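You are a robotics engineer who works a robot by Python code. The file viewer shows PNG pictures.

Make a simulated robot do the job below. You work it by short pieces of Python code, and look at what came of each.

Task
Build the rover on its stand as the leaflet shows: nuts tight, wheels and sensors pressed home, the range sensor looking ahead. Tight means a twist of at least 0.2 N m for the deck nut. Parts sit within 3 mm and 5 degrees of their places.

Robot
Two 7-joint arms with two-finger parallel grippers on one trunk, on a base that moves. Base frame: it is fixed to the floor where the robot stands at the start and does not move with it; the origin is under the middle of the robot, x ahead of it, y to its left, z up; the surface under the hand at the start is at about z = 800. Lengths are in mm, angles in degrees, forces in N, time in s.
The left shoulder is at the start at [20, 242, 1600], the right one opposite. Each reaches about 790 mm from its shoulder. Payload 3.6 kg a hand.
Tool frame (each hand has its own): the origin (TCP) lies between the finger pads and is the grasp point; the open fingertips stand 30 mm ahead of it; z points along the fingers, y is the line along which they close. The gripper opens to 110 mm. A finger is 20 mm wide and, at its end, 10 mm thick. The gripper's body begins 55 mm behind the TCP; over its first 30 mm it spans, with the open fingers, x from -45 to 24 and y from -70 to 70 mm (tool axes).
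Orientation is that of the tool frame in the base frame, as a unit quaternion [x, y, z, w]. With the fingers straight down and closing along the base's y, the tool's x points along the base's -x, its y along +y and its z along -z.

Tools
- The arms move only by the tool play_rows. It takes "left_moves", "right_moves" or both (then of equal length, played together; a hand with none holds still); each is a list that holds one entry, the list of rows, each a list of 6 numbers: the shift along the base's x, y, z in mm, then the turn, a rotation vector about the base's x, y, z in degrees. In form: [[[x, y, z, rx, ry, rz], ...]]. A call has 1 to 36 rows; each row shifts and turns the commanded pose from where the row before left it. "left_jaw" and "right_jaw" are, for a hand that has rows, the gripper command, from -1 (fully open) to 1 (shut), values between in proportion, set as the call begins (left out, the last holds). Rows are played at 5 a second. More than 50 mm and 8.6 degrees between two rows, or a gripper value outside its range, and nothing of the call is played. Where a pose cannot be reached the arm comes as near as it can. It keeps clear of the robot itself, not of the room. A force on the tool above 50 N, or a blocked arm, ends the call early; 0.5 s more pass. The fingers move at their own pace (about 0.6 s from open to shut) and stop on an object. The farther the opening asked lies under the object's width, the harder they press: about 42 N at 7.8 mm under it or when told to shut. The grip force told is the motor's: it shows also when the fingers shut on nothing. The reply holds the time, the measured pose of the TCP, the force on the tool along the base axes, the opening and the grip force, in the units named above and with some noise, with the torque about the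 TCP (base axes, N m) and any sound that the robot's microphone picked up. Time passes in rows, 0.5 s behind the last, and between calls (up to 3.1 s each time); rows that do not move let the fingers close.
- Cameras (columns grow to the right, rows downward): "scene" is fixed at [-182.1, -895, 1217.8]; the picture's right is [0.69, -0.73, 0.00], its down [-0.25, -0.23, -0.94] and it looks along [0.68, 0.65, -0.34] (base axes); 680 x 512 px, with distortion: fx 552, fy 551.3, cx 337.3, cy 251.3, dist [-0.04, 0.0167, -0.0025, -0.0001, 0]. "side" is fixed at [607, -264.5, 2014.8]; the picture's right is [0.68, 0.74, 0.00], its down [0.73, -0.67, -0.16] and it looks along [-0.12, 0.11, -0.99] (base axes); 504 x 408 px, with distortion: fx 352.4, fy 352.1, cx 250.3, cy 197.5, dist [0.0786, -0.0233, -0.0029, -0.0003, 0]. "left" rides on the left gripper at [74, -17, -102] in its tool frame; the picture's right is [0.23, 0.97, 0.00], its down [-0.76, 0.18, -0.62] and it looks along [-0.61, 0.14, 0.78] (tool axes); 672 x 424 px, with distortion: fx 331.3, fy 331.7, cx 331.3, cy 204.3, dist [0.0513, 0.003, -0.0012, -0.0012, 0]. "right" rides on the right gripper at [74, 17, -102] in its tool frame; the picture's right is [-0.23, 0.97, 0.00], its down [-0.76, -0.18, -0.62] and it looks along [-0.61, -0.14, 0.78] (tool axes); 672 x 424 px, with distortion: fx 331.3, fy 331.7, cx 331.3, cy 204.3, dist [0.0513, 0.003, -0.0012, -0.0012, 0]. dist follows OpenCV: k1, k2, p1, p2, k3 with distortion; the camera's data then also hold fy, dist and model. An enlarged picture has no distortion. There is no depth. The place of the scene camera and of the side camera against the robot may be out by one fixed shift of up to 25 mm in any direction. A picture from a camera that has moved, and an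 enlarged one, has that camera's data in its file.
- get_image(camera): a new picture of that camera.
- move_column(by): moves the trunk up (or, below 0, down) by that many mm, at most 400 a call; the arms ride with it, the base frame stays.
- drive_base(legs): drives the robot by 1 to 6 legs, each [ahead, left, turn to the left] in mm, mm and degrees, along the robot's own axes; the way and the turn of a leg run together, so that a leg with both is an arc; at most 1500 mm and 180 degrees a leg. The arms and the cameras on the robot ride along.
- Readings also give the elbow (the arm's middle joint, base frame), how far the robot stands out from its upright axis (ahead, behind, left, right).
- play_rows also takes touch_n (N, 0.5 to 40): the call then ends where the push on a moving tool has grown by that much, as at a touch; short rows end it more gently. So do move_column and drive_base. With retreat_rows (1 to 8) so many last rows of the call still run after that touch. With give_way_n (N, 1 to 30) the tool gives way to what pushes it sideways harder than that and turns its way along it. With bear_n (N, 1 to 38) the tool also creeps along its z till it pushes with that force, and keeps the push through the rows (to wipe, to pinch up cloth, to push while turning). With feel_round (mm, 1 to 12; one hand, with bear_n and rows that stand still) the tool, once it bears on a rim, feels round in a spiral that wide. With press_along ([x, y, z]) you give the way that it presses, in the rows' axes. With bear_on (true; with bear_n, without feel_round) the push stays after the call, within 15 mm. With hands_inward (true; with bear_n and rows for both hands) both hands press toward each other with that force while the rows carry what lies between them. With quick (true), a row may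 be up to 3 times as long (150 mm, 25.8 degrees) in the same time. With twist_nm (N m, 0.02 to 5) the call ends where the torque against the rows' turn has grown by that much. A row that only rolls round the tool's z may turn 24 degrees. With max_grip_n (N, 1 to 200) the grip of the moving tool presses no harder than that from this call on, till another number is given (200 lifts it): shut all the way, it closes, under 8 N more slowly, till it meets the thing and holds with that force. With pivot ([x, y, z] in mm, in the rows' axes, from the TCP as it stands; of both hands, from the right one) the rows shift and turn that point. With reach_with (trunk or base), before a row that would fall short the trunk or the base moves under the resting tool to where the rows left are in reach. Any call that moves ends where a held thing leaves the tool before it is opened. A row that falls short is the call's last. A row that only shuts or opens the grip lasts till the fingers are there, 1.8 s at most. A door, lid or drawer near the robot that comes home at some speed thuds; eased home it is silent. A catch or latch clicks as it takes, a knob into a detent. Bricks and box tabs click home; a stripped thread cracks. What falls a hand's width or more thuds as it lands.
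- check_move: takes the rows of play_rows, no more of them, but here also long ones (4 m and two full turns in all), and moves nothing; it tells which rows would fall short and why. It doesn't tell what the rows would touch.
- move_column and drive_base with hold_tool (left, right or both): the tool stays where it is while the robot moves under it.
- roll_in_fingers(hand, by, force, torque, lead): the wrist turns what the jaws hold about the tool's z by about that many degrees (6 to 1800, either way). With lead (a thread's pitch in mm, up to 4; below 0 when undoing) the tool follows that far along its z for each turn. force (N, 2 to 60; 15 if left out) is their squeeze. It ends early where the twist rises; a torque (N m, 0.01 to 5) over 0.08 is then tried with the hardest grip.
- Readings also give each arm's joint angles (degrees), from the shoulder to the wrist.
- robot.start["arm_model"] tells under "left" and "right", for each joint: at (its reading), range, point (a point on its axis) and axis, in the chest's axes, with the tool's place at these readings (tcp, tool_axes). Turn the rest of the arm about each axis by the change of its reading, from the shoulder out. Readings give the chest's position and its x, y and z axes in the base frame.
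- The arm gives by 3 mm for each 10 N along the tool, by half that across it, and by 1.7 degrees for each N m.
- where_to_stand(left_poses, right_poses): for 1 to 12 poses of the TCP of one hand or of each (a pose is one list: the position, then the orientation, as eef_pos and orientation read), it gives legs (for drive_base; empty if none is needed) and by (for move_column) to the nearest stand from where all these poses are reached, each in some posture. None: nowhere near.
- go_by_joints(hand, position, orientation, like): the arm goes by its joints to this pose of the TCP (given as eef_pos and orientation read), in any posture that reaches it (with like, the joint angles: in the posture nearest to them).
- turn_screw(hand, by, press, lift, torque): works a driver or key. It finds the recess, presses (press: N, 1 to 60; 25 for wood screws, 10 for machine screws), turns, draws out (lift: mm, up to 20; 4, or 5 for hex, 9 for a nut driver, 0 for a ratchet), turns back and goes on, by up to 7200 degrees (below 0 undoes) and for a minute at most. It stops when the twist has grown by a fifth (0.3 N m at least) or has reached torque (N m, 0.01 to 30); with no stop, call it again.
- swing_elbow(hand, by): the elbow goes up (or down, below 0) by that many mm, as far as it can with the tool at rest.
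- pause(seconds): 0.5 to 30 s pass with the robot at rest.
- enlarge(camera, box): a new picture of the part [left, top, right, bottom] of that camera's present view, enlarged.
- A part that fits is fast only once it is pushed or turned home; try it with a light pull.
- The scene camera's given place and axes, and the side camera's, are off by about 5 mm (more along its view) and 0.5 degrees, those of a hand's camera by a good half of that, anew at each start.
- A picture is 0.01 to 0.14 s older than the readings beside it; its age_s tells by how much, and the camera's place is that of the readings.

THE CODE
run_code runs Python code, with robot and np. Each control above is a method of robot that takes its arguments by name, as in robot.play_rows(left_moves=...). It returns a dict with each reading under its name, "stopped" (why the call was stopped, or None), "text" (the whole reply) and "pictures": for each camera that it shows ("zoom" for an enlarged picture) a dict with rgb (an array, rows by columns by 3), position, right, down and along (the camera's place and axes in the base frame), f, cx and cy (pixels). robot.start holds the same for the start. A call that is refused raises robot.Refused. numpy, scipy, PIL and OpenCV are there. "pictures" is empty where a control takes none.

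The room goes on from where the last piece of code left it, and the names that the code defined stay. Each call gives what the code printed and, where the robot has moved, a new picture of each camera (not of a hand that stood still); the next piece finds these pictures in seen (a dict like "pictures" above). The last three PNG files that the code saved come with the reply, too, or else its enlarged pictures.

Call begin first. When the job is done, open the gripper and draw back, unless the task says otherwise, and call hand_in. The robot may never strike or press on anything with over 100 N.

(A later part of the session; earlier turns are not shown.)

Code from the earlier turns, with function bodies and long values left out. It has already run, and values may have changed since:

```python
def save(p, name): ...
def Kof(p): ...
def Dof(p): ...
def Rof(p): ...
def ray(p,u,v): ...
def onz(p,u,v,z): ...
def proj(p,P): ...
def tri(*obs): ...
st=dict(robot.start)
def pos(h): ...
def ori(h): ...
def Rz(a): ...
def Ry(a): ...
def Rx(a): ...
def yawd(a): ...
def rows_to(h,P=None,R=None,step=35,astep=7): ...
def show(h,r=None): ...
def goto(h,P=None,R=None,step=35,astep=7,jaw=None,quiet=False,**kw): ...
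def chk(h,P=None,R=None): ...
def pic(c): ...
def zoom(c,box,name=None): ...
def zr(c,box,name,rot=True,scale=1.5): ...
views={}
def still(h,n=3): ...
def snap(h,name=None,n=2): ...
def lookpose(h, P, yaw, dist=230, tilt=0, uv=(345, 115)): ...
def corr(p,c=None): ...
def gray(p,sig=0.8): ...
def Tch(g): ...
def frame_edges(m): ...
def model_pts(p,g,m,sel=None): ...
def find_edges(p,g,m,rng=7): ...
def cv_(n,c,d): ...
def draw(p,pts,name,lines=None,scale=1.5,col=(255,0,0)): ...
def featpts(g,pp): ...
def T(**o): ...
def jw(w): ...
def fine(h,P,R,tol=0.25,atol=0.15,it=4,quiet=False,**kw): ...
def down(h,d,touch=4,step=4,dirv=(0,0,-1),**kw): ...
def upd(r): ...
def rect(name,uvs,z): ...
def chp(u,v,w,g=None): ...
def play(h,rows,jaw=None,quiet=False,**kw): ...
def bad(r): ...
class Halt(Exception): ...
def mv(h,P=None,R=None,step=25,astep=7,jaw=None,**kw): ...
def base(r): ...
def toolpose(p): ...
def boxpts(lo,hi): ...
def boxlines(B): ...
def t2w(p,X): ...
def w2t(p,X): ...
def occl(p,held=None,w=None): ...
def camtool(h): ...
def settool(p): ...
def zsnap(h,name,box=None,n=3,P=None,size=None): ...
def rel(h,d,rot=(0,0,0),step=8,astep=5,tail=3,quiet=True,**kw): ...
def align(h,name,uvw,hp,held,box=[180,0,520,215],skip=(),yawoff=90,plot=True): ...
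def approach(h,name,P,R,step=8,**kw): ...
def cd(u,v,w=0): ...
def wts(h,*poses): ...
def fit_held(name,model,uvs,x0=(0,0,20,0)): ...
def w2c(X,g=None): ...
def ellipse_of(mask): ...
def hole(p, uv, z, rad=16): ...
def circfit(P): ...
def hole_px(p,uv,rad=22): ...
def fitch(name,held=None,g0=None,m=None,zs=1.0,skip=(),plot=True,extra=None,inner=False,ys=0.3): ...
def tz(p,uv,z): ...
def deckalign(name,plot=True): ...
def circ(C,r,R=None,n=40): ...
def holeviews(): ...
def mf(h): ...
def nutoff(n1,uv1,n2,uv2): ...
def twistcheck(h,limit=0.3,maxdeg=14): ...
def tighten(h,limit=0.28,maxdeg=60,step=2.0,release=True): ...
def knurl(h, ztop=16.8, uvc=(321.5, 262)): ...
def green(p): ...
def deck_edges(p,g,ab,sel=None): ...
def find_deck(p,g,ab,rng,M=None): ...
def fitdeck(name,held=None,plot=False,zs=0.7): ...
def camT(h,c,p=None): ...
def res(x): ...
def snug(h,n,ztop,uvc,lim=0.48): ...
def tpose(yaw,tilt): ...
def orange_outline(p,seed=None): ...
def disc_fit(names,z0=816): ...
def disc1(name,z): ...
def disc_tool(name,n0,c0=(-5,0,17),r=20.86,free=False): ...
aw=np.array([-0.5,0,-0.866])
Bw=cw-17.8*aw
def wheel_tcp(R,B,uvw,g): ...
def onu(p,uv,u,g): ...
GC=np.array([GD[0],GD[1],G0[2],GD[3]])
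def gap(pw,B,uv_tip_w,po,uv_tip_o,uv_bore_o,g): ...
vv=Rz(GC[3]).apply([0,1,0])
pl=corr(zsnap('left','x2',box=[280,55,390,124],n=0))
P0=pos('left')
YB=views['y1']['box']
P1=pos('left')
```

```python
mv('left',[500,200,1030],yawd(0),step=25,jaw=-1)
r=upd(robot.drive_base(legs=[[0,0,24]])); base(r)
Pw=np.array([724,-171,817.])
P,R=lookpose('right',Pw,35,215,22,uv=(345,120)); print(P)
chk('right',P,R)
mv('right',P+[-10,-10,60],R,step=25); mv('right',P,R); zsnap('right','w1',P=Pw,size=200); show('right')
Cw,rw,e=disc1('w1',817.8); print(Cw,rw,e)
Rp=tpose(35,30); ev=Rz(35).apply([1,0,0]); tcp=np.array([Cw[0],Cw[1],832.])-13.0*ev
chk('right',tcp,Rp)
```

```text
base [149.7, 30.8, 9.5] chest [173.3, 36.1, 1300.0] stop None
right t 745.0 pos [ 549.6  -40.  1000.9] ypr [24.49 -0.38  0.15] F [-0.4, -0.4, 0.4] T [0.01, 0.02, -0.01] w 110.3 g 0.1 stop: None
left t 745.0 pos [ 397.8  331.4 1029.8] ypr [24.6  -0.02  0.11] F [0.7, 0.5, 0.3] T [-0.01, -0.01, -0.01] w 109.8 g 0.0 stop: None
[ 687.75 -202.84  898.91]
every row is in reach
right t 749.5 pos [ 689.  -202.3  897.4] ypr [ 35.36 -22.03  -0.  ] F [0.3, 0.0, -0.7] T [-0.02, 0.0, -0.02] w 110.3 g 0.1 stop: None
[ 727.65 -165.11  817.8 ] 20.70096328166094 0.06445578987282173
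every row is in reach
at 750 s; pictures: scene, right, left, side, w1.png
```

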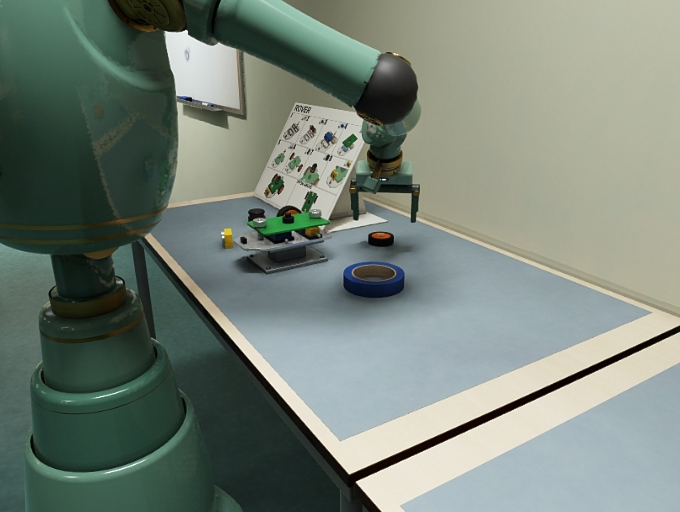

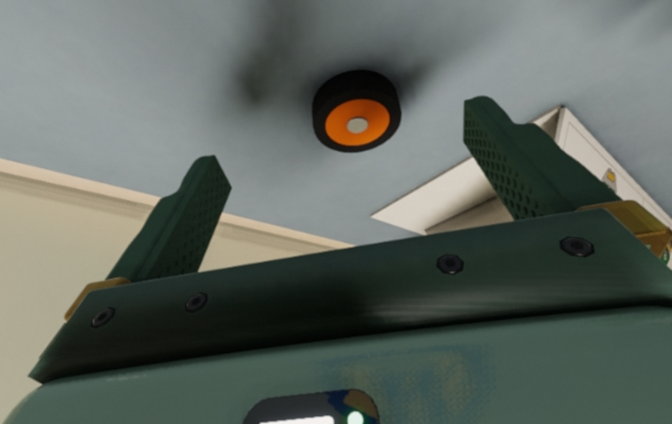

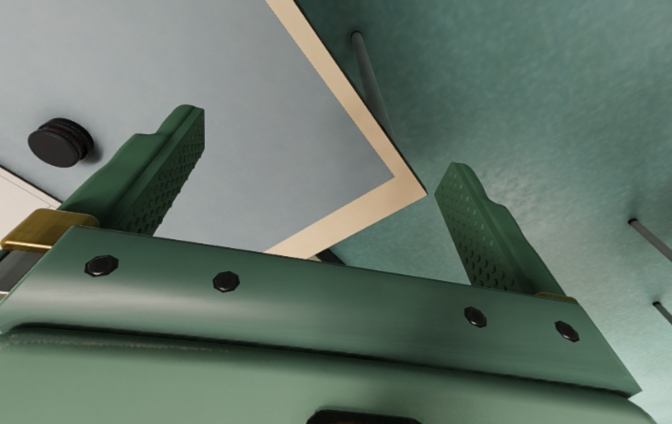

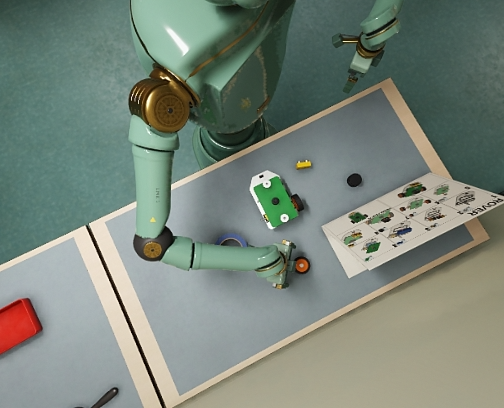

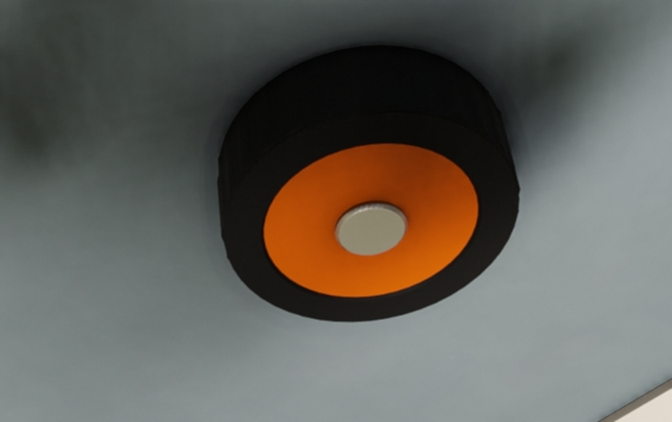

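```python
approach('right','w1',tcp+[0,0,40],Rp,jaw=jw(84),step=10)
rel('right',[0,0,-33],step=5,touch_n=4,tail=0)
r=down('right',12,touch=3,step=1)
WBR=[205,50,465,214]
p=zsnap('right','g1',box=WBR,n=2); print(p['tcp'])
aw=p['R'].inv().apply([0,0,1]); print(aw); cw,_=disc_tool('g1',aw)
zoom('scene',[310,160,430,250],'b.png')
```

```text
right t 755.9 pos [ 717.6 -171.3  831.7] ypr [ 34.89 -29.38  -0.  ] F [-0.1, -0.9, 1.9] T [0.04, 0.04, 0.01] w 84.0 g 0.0 stop: stopped in row 12 (right hand): the force on the tool changed by as much as was asked; the commanded pose now lies on the row's line, as far along as the tool got
   | right joints allow a turn about the tool's z of: [210.0, -270.0]
   | stopped in row 12 (right hand): the force on the tool changed by as much as was asked; the commanded pose now lies on the row's line, as far along as the tool got
[ 717.82 -171.93  831.35]
[-0.49 -0.   -0.87]
g1 disc [-5.54 -0.45 21.04] tilt [0. 0.] rms 0.146
at 756 s; pictures: scene, right, side, g1.png, b.png
```

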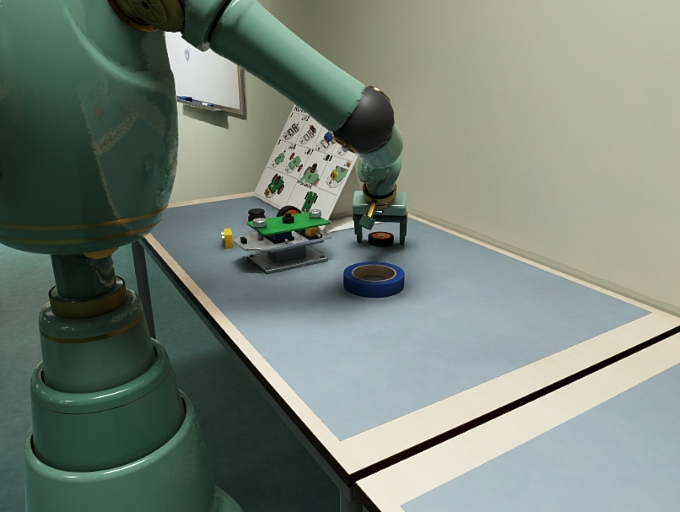

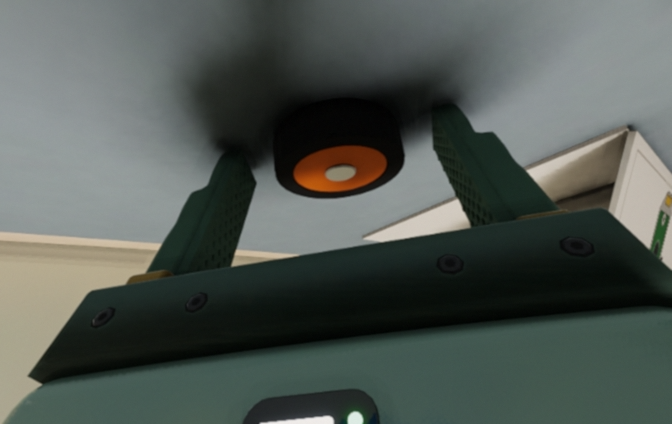

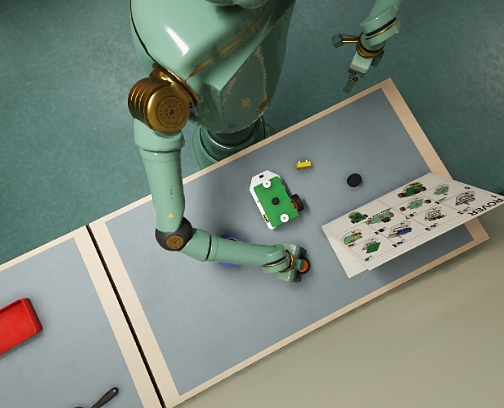

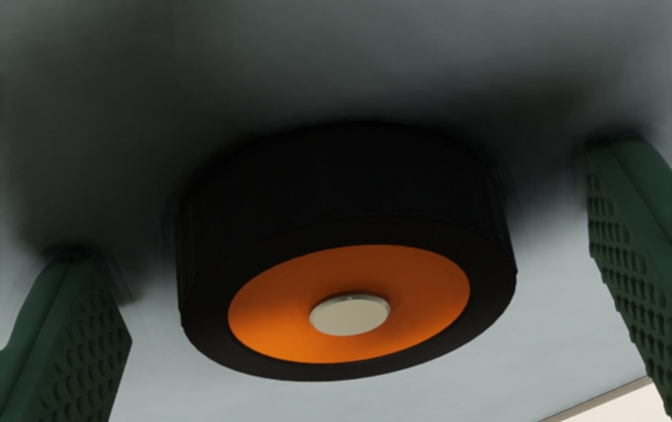

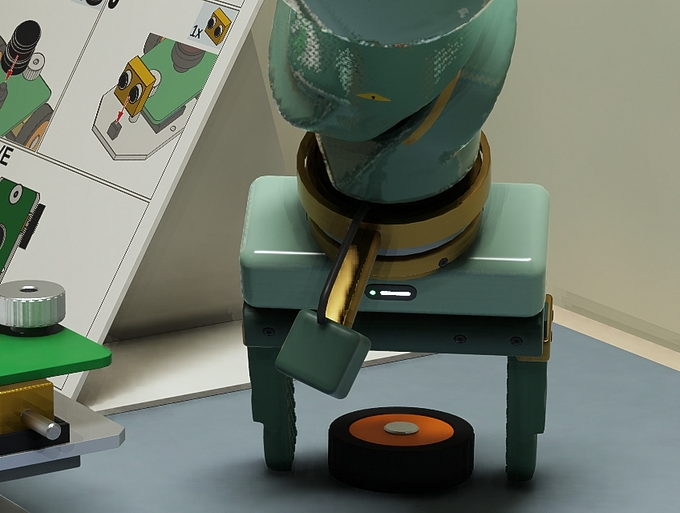

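```python
rel('right',p['R'].apply([0,cw[1],0])+[0,0,0.8],tail=2)
play('right',[[0]*6]*7,jaw=1,max_grip_n=200)
p=zsnap('right','g2',box=WBR,n=0); awR=p['R'].inv().apply([0,0,1]); print(awR,p['tcp'],p['tcp_read']); disc_tool('g2',awR)
rel('right',[0,0,20],step=5); rel('right',[0,0,130],step=20)
mv('right',[620,-200,990],tpose(20,10),step=20)
p=zsnap('right','g3',box=WBR,n=2); cwR,_=disc_tool('g3',awR); disc_tool('g3',awR,free=True)
r=upd(robot.drive_base(legs=[[0,0,-25]])); base(r)
RR=tpose(-106.6,-60); print(st['right_joint angles'])
chk('right',chp(34,-170,110,GC),RR)
```

```text
right t 759.6 pos [ 718.4 -171.6  831.4] ypr [ 34.92 -29.76  -0.01] F [-0.8, -0.1, 0.3] T [0.04, 0.0, 0.04] w 56.1 g 42.0 stop: None
   | right joints allow a turn about the tool's z of: [210.0, -260.0]
[-0.5  -0.   -0.87] [ 716.86 -173.25  833.01] [ 718.4 -171.6  831.4]
g2 disc [-5.53 -0.43 21.32] tilt [0. 0.] rms 0.138
g3 disc [-5.54 -0.43 21.49] tilt [0. 0.] rms 0.135
g3 disc [-5.21 -0.35 20.96] tilt [0.04 0.25] rms 0.124
base [152.2, 33.0, -15.2] chest [172.0, 26.8, 1299.2] stop None
right t 766.9 pos [ 476.2 -378.4  990.2] ypr [-4.93 -9.89 -0.26] F [0.7, 0.7, 0.1] T [0.02, 0.02, 0.01] w 56.1 g 42.6 stop: None
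left t 766.9 pos [ 501.   197.4 1030.2] ypr [-0.46  0.    0.34] F [-0.2, -0.2, 0.1] T [-0.02, 0.0, 0.0] w 109.8 g 0.1 stop: None
[55.0, 63.2, -66.0, 114.0, 92.3, -94.3, 66.5]
every row is in reach
at 767 s; pictures: scene, right, left, side, g2.png, g3.png
```

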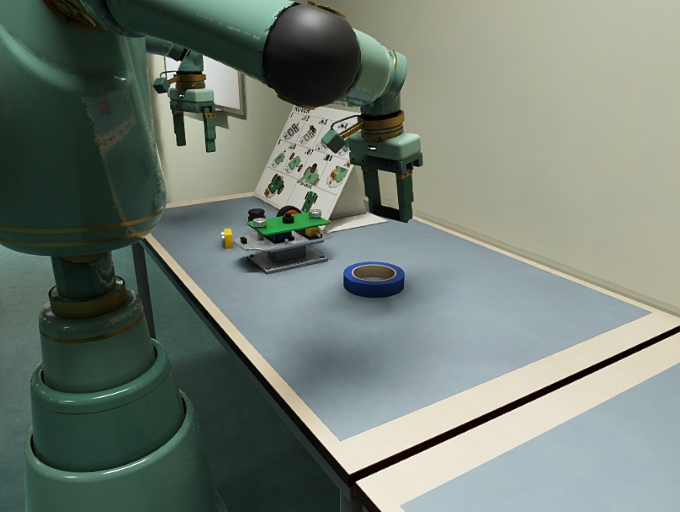

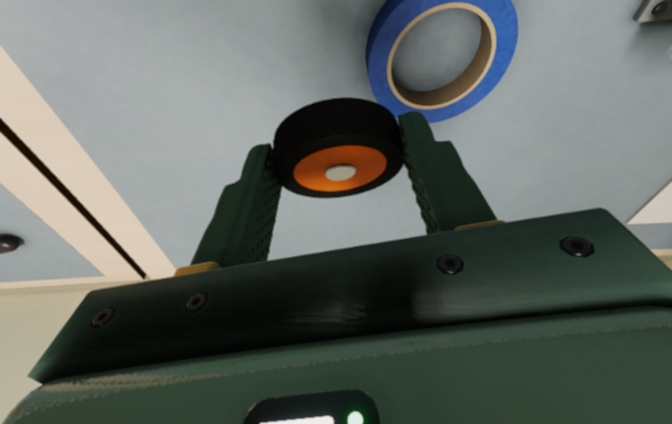

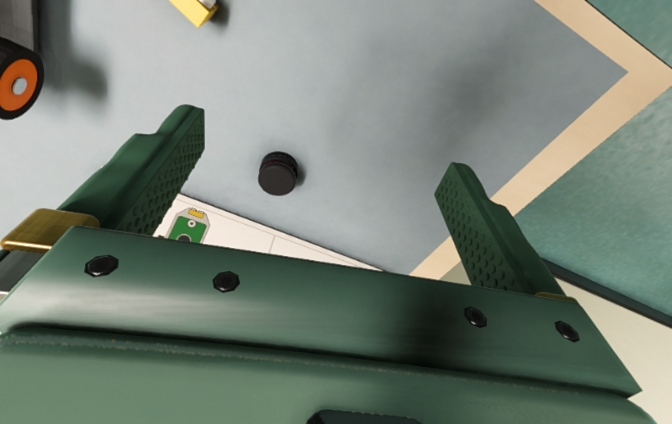

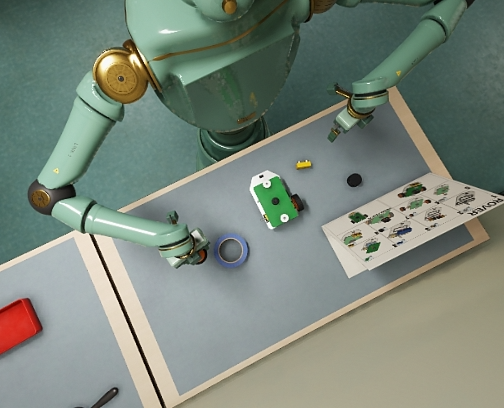

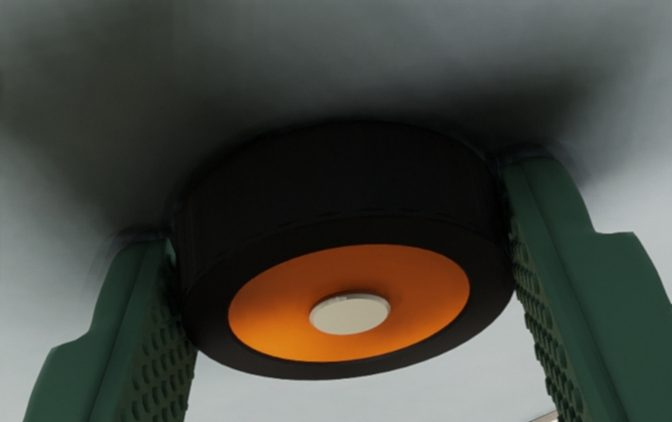

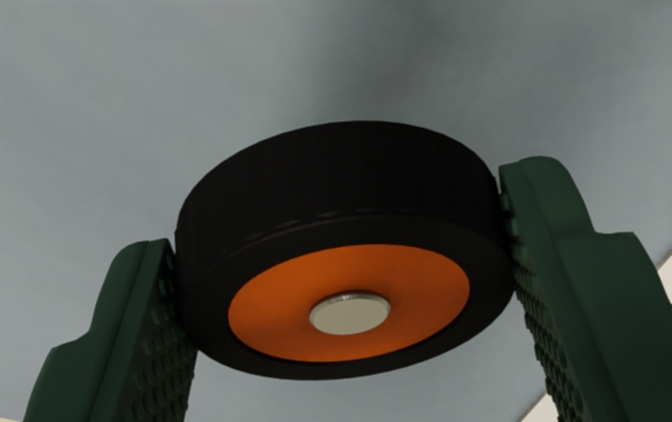

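```python
awR=np.array([-0.496,0,-0.868]); BwR=np.array([-4.5,-0.2,20.0])-17.5*awR; print(BwR)
gy=-15.9
RR=tpose(gy-90,-60.25)
mv('right',wheel_tcp(RR,BwR,(34,-140,100),GC),RR,step=20,astep=6); still('right',2)
print(st['right_joint angles'],st['right_elbow'])
mv('right',wheel_tcp(RR,BwR,(34,-104,11),GC),RR,step=10); still('right',3); show('right'); print(st['right_joint angles'],st['right_elbow'])
tgt=chp(34,-78,11,GC)
P,R=lookpose('left',tgt,-47,240,25,uv=(320,135)); print(w2c(P,GC)); chk('left',P,R)
mv('left',P+[0,60,50],R,step=30); mv('left',P,R,step=15)
p=zsnap('left','y1',P=tgt,size=170); show('left'); print(st['left_elbow'])
p=zsnap('left','y2',box=[130,0,540,259],n=0)
p=zsnap('right','x2',box=[270,40,380,109],n=0)
```

```text
[ 4.18 -0.2  35.19]
[42.0, 56.1, -62.1, 92.3, 143.3, -62.5, 108.9] [189.3, -484.2, 1157.0]
right t 774.9 pos [ 511.6 -231.8  880.1] ypr [-105.83   59.98    0.07] F [0.0, -0.4, -0.2] T [0.0, -0.03, 0.04] w 56.1 g 42.2 stop: None
[36.7, 44.1, -63.0, 78.3, 139.8, -60.2, 99.5] [215.4, -439.9, 1101.8]
[-32.44 -38.86  98.97]
every row is in reach
left t 779.5 pos [ 473.6 -120.4  951. ] ypr [-46.68 -25.24  -0.18] F [0.3, 0.7, -0.2] T [-0.02, 0.01, 0.01] w 109.8 g 0.0 stop: None
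[525.5, 207.4, 1151.7]
at 780 s; pictures: scene, right, left, side, y1.png, y2.png, x2.png
```

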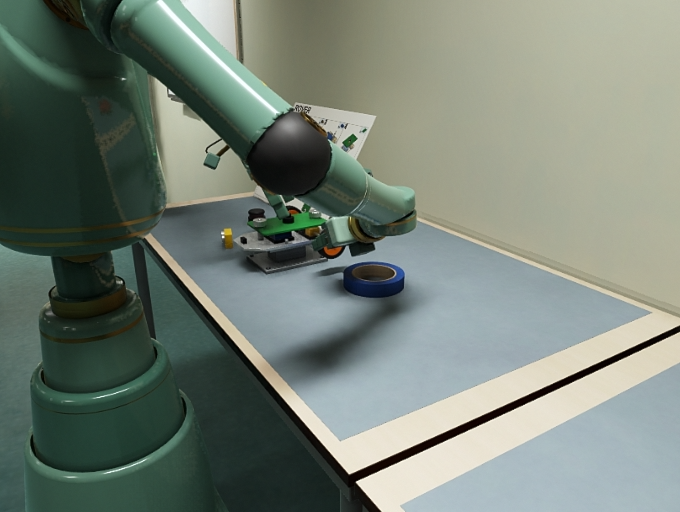

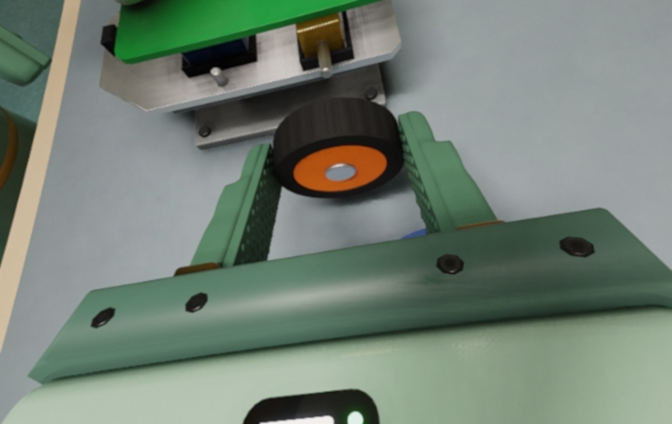

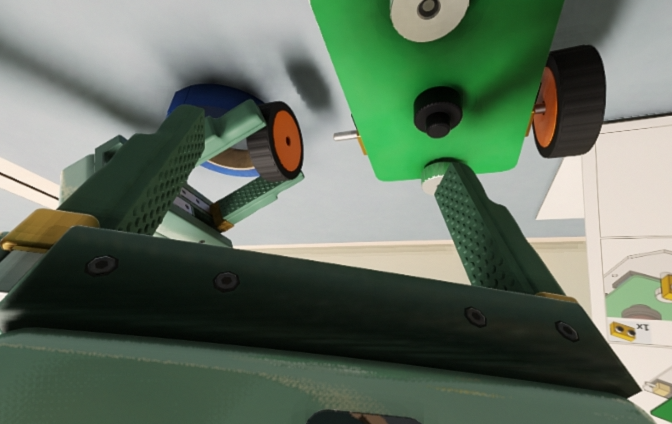

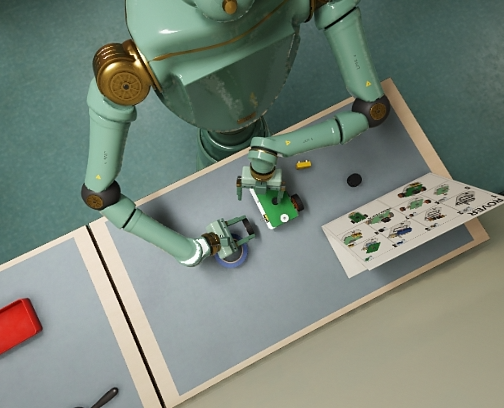

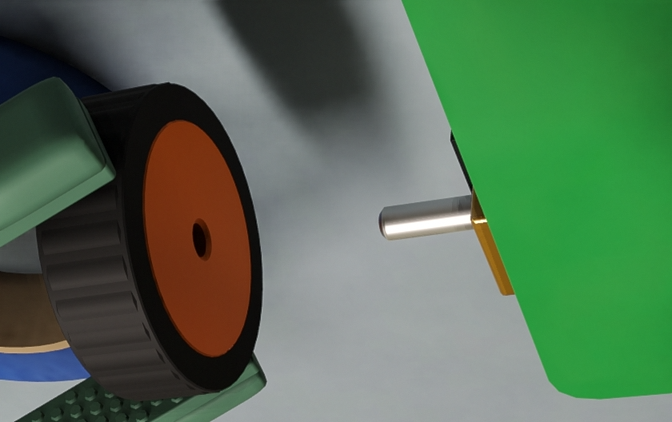

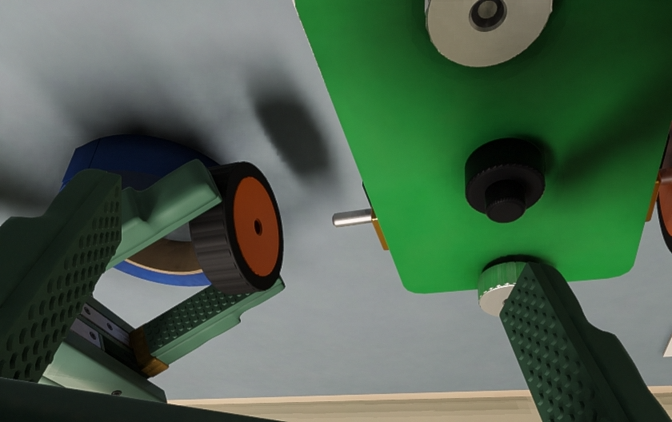

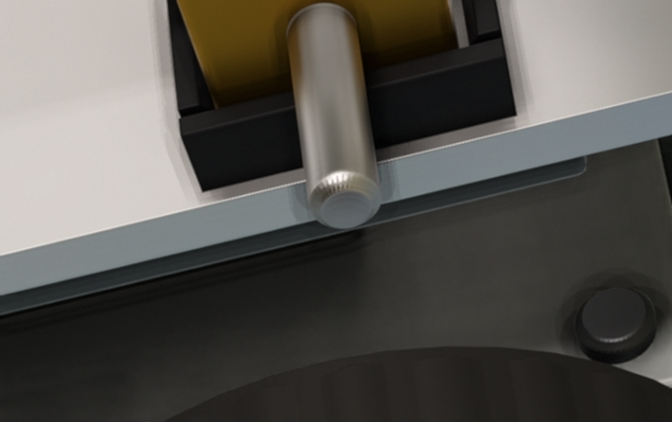

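```python
pr=corr(views['x2']); po=corr(views['y1'])
e=gap(pr,BwR,(347,210),po,(381.5,223.5),(202,238.5),GC)
tipw=t2w(pr,BwR)+e; rt=onz(pr,321,30,tipw[2]); dd=tipw-rt; print('axle heading',np.degrees(np.arctan2(dd[1],dd[0])),np.linalg.norm(dd),'wheel axis',np.degrees(np.arctan2(*pr['R'].apply(awR)[1::-1])),pr['R'].apply(awR))
vv=Rz(gy).apply([0,1,0])
rel('right',e-vv*4.5,step=4,tail=4)
p=zsnap('left','y1',box=views['y1']['box'],n=0)
pr=corr(zsnap('right','x2',box=[280,50,390,119],n=0))
```

```text
tip-bore uvw [-0.17 35.55  1.96] res [ 0.09 -0.16 -0.12 -0.12] cross-arm [ 1.91 -0.12  1.88]
axle heading -105.24181457795426 19.684543105876607 wheel axis -105.86348097492018 [-0.27 -0.96  0.  ]
at 782 s; pictures: scene, right, side, y1.png, x2.png
```

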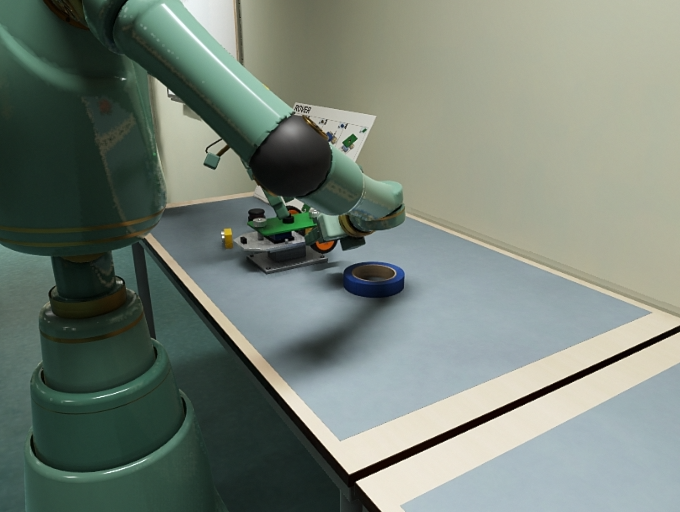

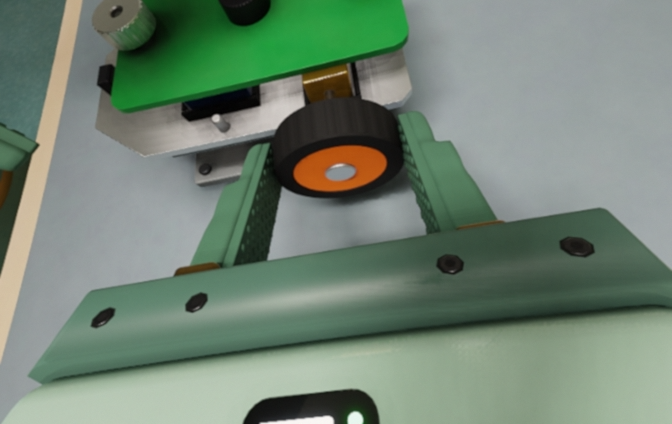

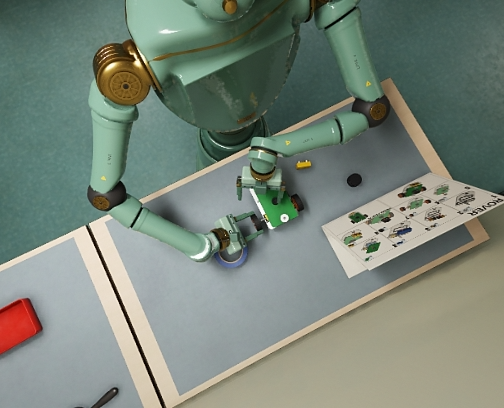

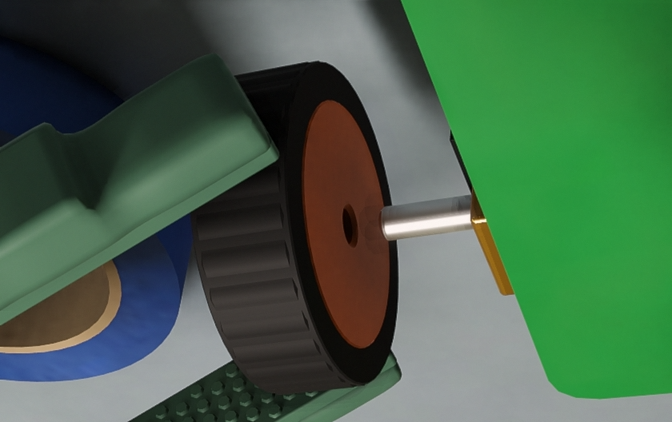

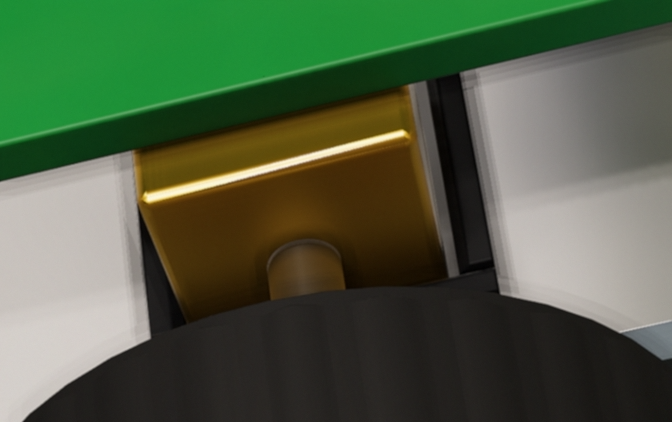

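```python
pred=proj(pr,t2w(pr,BwR-awR*24.5))[0]; print('axis pred',pred)
du=(304-pred[0])/12.3; print('du',du)
rel('right',Rz(gy).apply([np.clip(du,-1,1),0,0]),tail=2)
P0=pos('right')
r=down('right',22,touch=3.5,step=0.8,dirv=vv); print('went',Rz(-gy).apply(pos('right')-P0))
YB=views['y1']['box']; p=zsnap('left','y1',box=YB,n=0)
```

```text
axis pred [303.57 273.49]
du 0.03463708131200414
right t 785.7 pos [ 522.5 -195.   881.8] ypr [-105.89   60.15   -0.18] F [0.6, -2.1, 0.5] T [0.02, -0.04, -0.06] w 56.1 g 42.5 stop: stopped in row 12 (right hand): the force on the tool changed by as much as was asked; the commanded pose now lies on the row's line, as far along as the tool got
   | right joints allow a turn about the tool's z of: [90.0, -290.0]
   | stopped in row 12 (right hand): the force on the tool changed by as much as was asked; the commanded pose now lies on the row's line, as far along as the tool got
went [-0.75  8.83  1.1 ]
at 786 s; pictures: scene, right, side, y1.png
```

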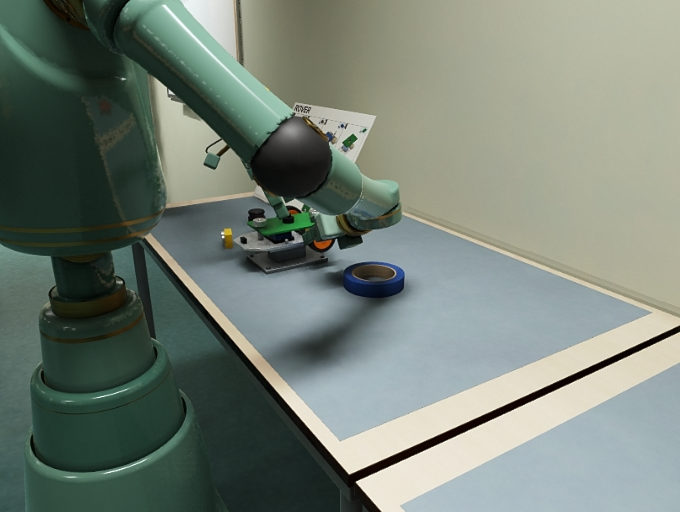

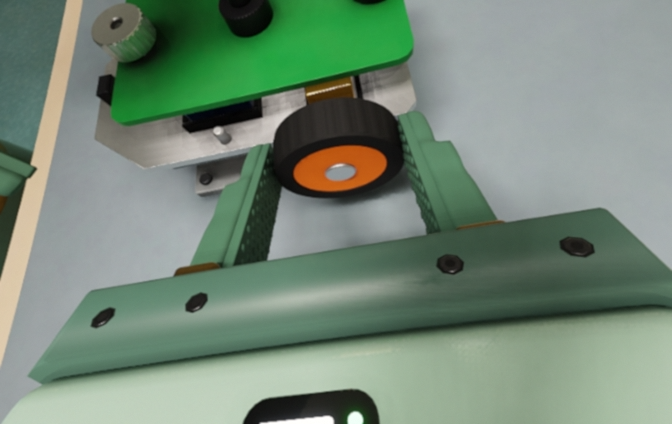

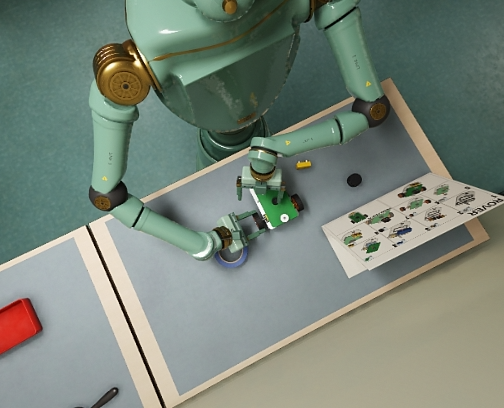

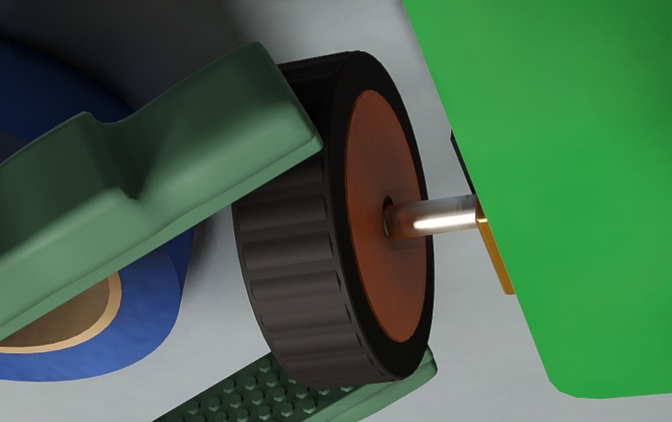

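```python
r=play('right',[[0]*6]*8,bear_n=4,press_along=list(vv),bear_on=True); print('F uvw',Rz(-gy).apply(mf('right')),'went',Rz(-gy).apply(pos('right')-P0))
p=zsnap('left','y1',box=YB,n=0)
pr=corr(zsnap('right','x2',box=[280,50,390,119],n=0))
draw(pr,None,'a.png',lines=[t2w(pr,np.array([BwR-awR*k for k in (0,45)]))+[0,0,dz] for dz in (0,11)],scale=1)
```

```text
right t 787.5 pos [ 522.7 -194.9  881.6] ypr [-105.73   60.17    0.1 ] F [1.3, -2.5, 1.6] T [-0.01, -0.04, -0.03] w 56.1 g 41.9 stop: None
   | right joints allow a turn about the tool's z of: [90.0, -290.0]
F uvw [ 1.73 -3.37  1.17] went [-0.58  8.98  0.9 ]
at 788 s; pictures: scene, side, y1.png, x2.png, a.png
```

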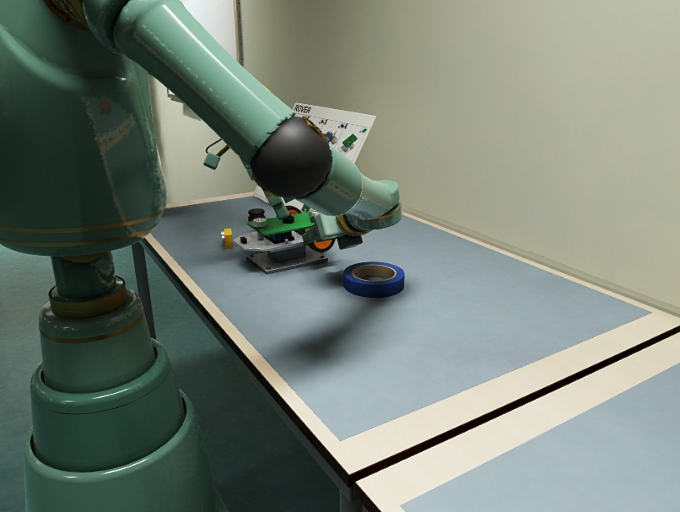

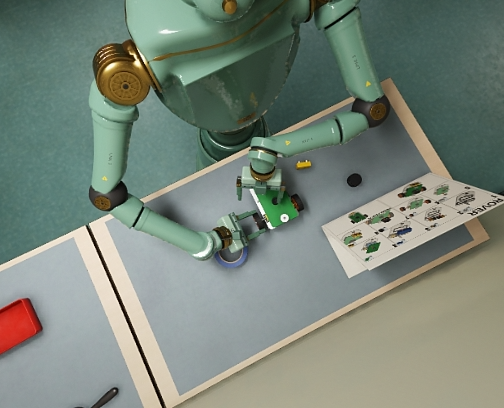

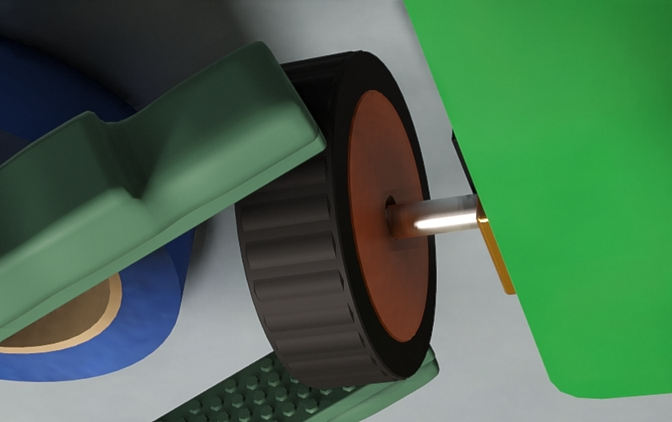

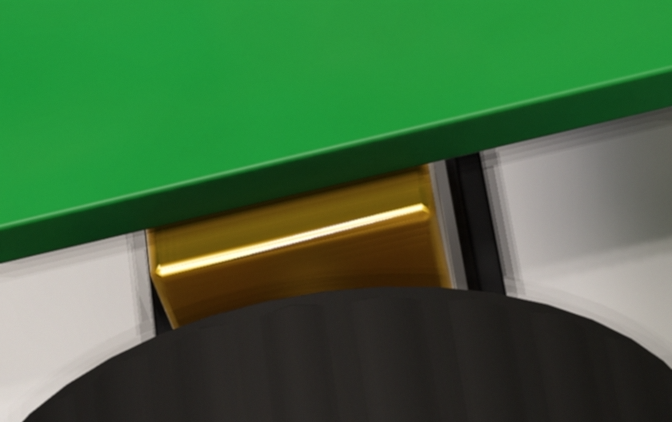

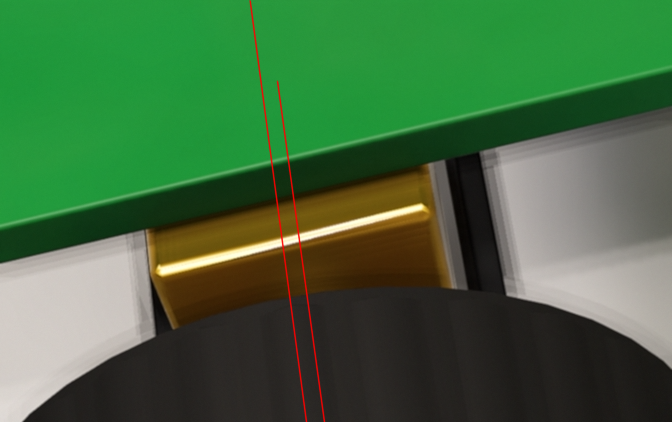

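```python
sh=Rz(gy).apply([0.9,0,0.5])
r=play('right',[list(sh/3)+[0,0,0]]*3+[[0]*6]*20,bear_n=4,press_along=list(vv)); print('F uvw',Rz(-gy).apply(mf('right')),'went',Rz(-gy).apply(pos('right')-P0))
p=zsnap('left','y1',box=YB,n=0)
```

```text
SOUND heard: snap
right t 792.3 pos [ 526.3 -183.1  880.9] ypr [-106.01   60.15   -0.06] F [1.0, -3.7, 0.4] T [0.01, -0.02, -0.07] w 56.1 g 42.4 stop: None
   | right joints allow a turn about the tool's z of: [90.0, -290.0]
   | heard: snap
F uvw [ 1.24 -2.64  0.84] went [-0.35 21.32  0.2 ]
at 792 s; pictures: scene, right, side, y1.png
```

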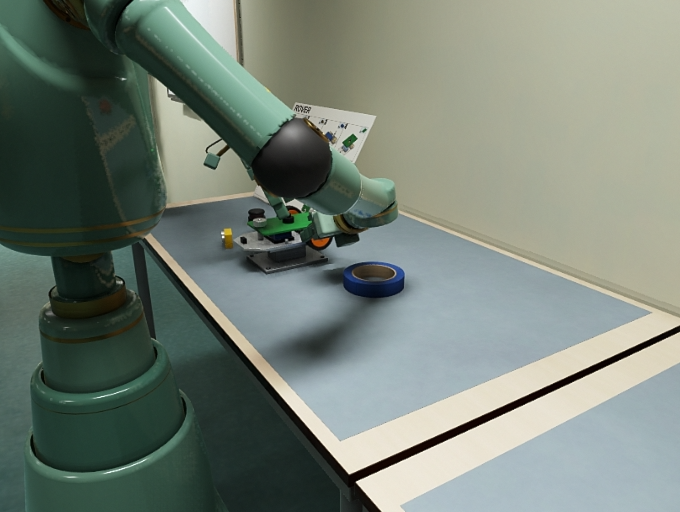

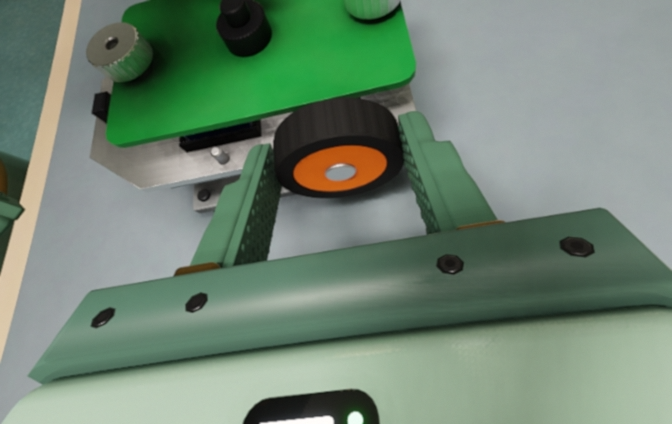

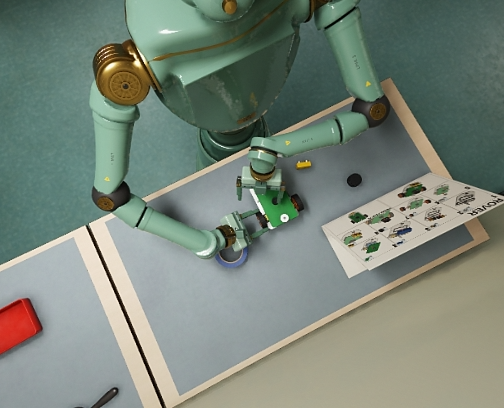

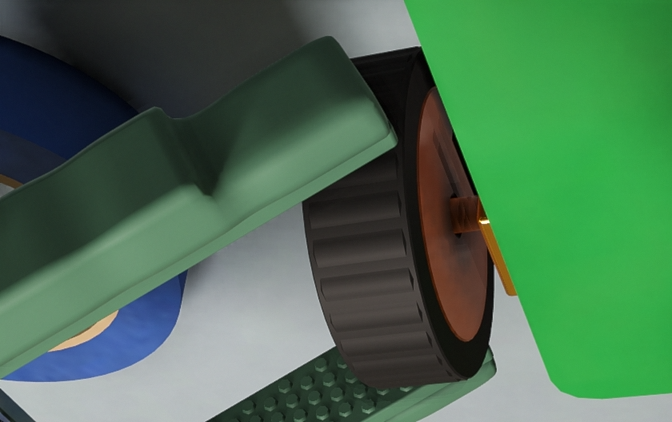

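```python
P1=pos('right')
r=play('right',[[0]*6]*8,bear_n=6,press_along=list(vv),quiet=True); print('push',Rz(-gy).apply(mf('right')),Rz(-gy).apply(pos('right')-P1))
r=down('right',6.5,touch=11,step=0.5,dirv=-vv); still('right',2); print('pull',Rz(-gy).apply(mf('right')),Rz(-gy).apply(pos('right')-P1))
p=zsnap('left','y1',box=YB,n=0)
rel('right',vv*3.0,step=0.8,tail=4); print('neutral',Rz(-gy).apply(mf('right')),Rz(-gy).apply(pos('right')-P1))
play('right',[[0]*6]*4,jaw=jw(80),quiet=True)
rel('right',-vv*40+[0,0,22],step=6,touch_n=5)
p=zsnap('left','y2',box=[270,0,640,233],n=0)
rel('right',-vv*40+[0,0,100],step=15)
mv('right',[430,-400,1020],yawd(-16),step=25,jaw=-1)
```

```text
push [ 1.54 -5.69  1.82] [-0.12  0.07  0.  ]
right t 797.1 pos [ 526.7 -187.6  880.8] ypr [-106.1    60.21   -0.22] F [-0.6, 3.1, -0.6] T [0.07, 0.05, 0.0] w 56.1 g 41.8 stop: None
   | right joints allow a turn about the tool's z of: [90.0, -290.0]
pull [-0.51  3.28 -0.66] [ 1.74 -4.29 -0.2 ]
neutral [ 0.17 -0.61 -1.04] [ 0.97 -3.05 -0.6 ]
at 809 s; pictures: scene, right, side, y1.png, y2.png
```

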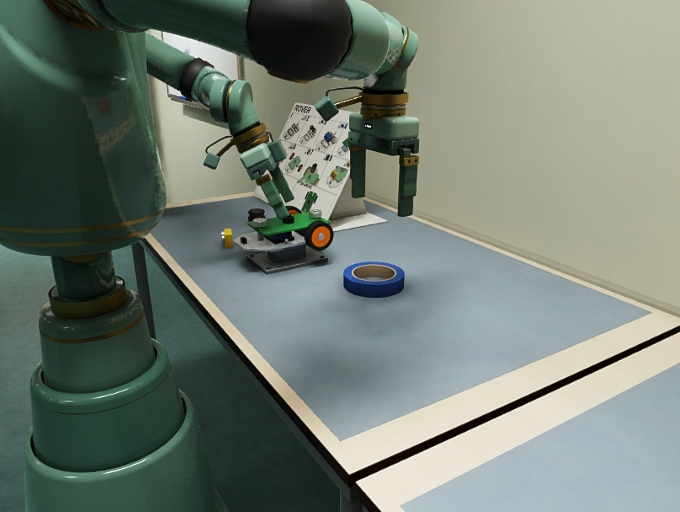

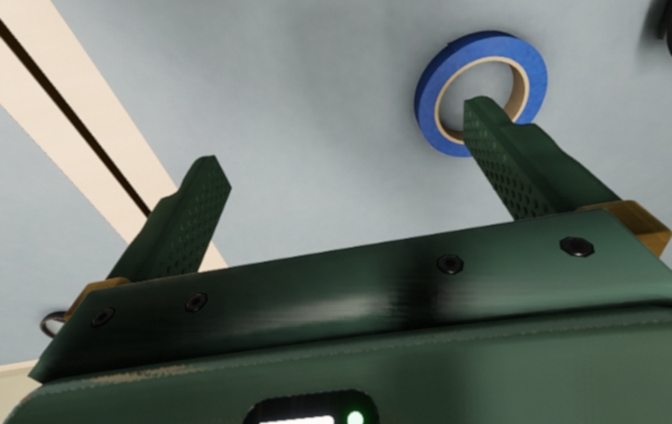

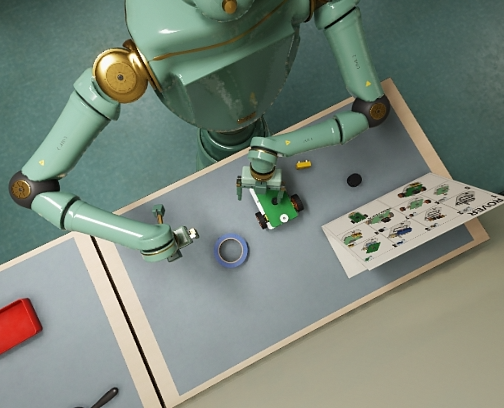

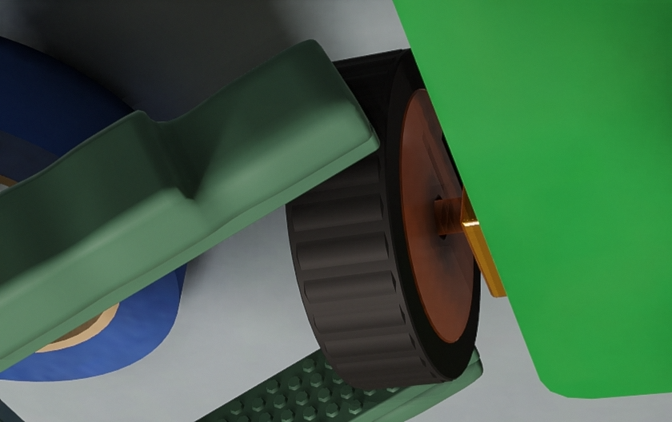

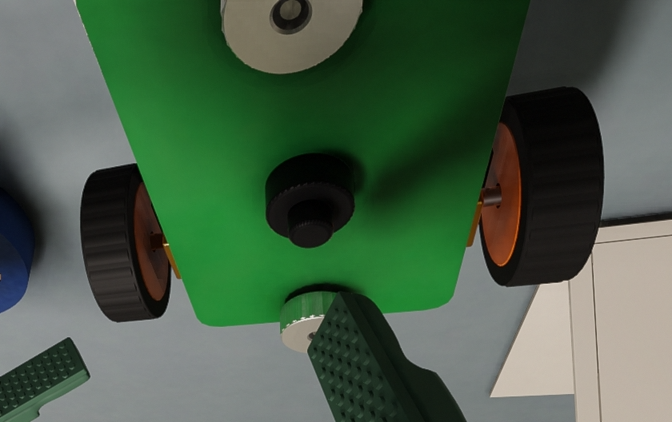

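```python
mv('left',pos('left')+[20,120,50],yawd(-60),step=25,jaw=jw(90))
Pl=np.array([639,160,825.])
for i,(yaw,d,tl) in enumerate([(-106,220,0),(-16,210,5)]):
    P,R=lookpose('left',Pl,yaw,d,tl,uv=(325,120))
    if i==0: mv('left',P+[-20,0,60],R,step=30)
    mv('left',P,R); zsnap('left',f'l{i}',P=Pl,size=170); show('left')
zoom('scene',[238,200,274,227],'b.png')
```

```text
left t 814.6 pos [644.6 174.5 922.6] ypr [-105.69    0.07   -0.09] F [0.2, -0.3, -0.1] T [0.01, 0.03, -0.02] w 89.9 g 0.0 stop: None
left t 818.3 pos [619.  166.  913.9] ypr [-16.12  -5.08   0.14] F [-0.6, -0.2, 0.8] T [0.0, -0.03, 0.04] w 89.9 g 0.0 stop: None
at 818 s; pictures: scene, left, side, l0.png, l1.png, b.png
```

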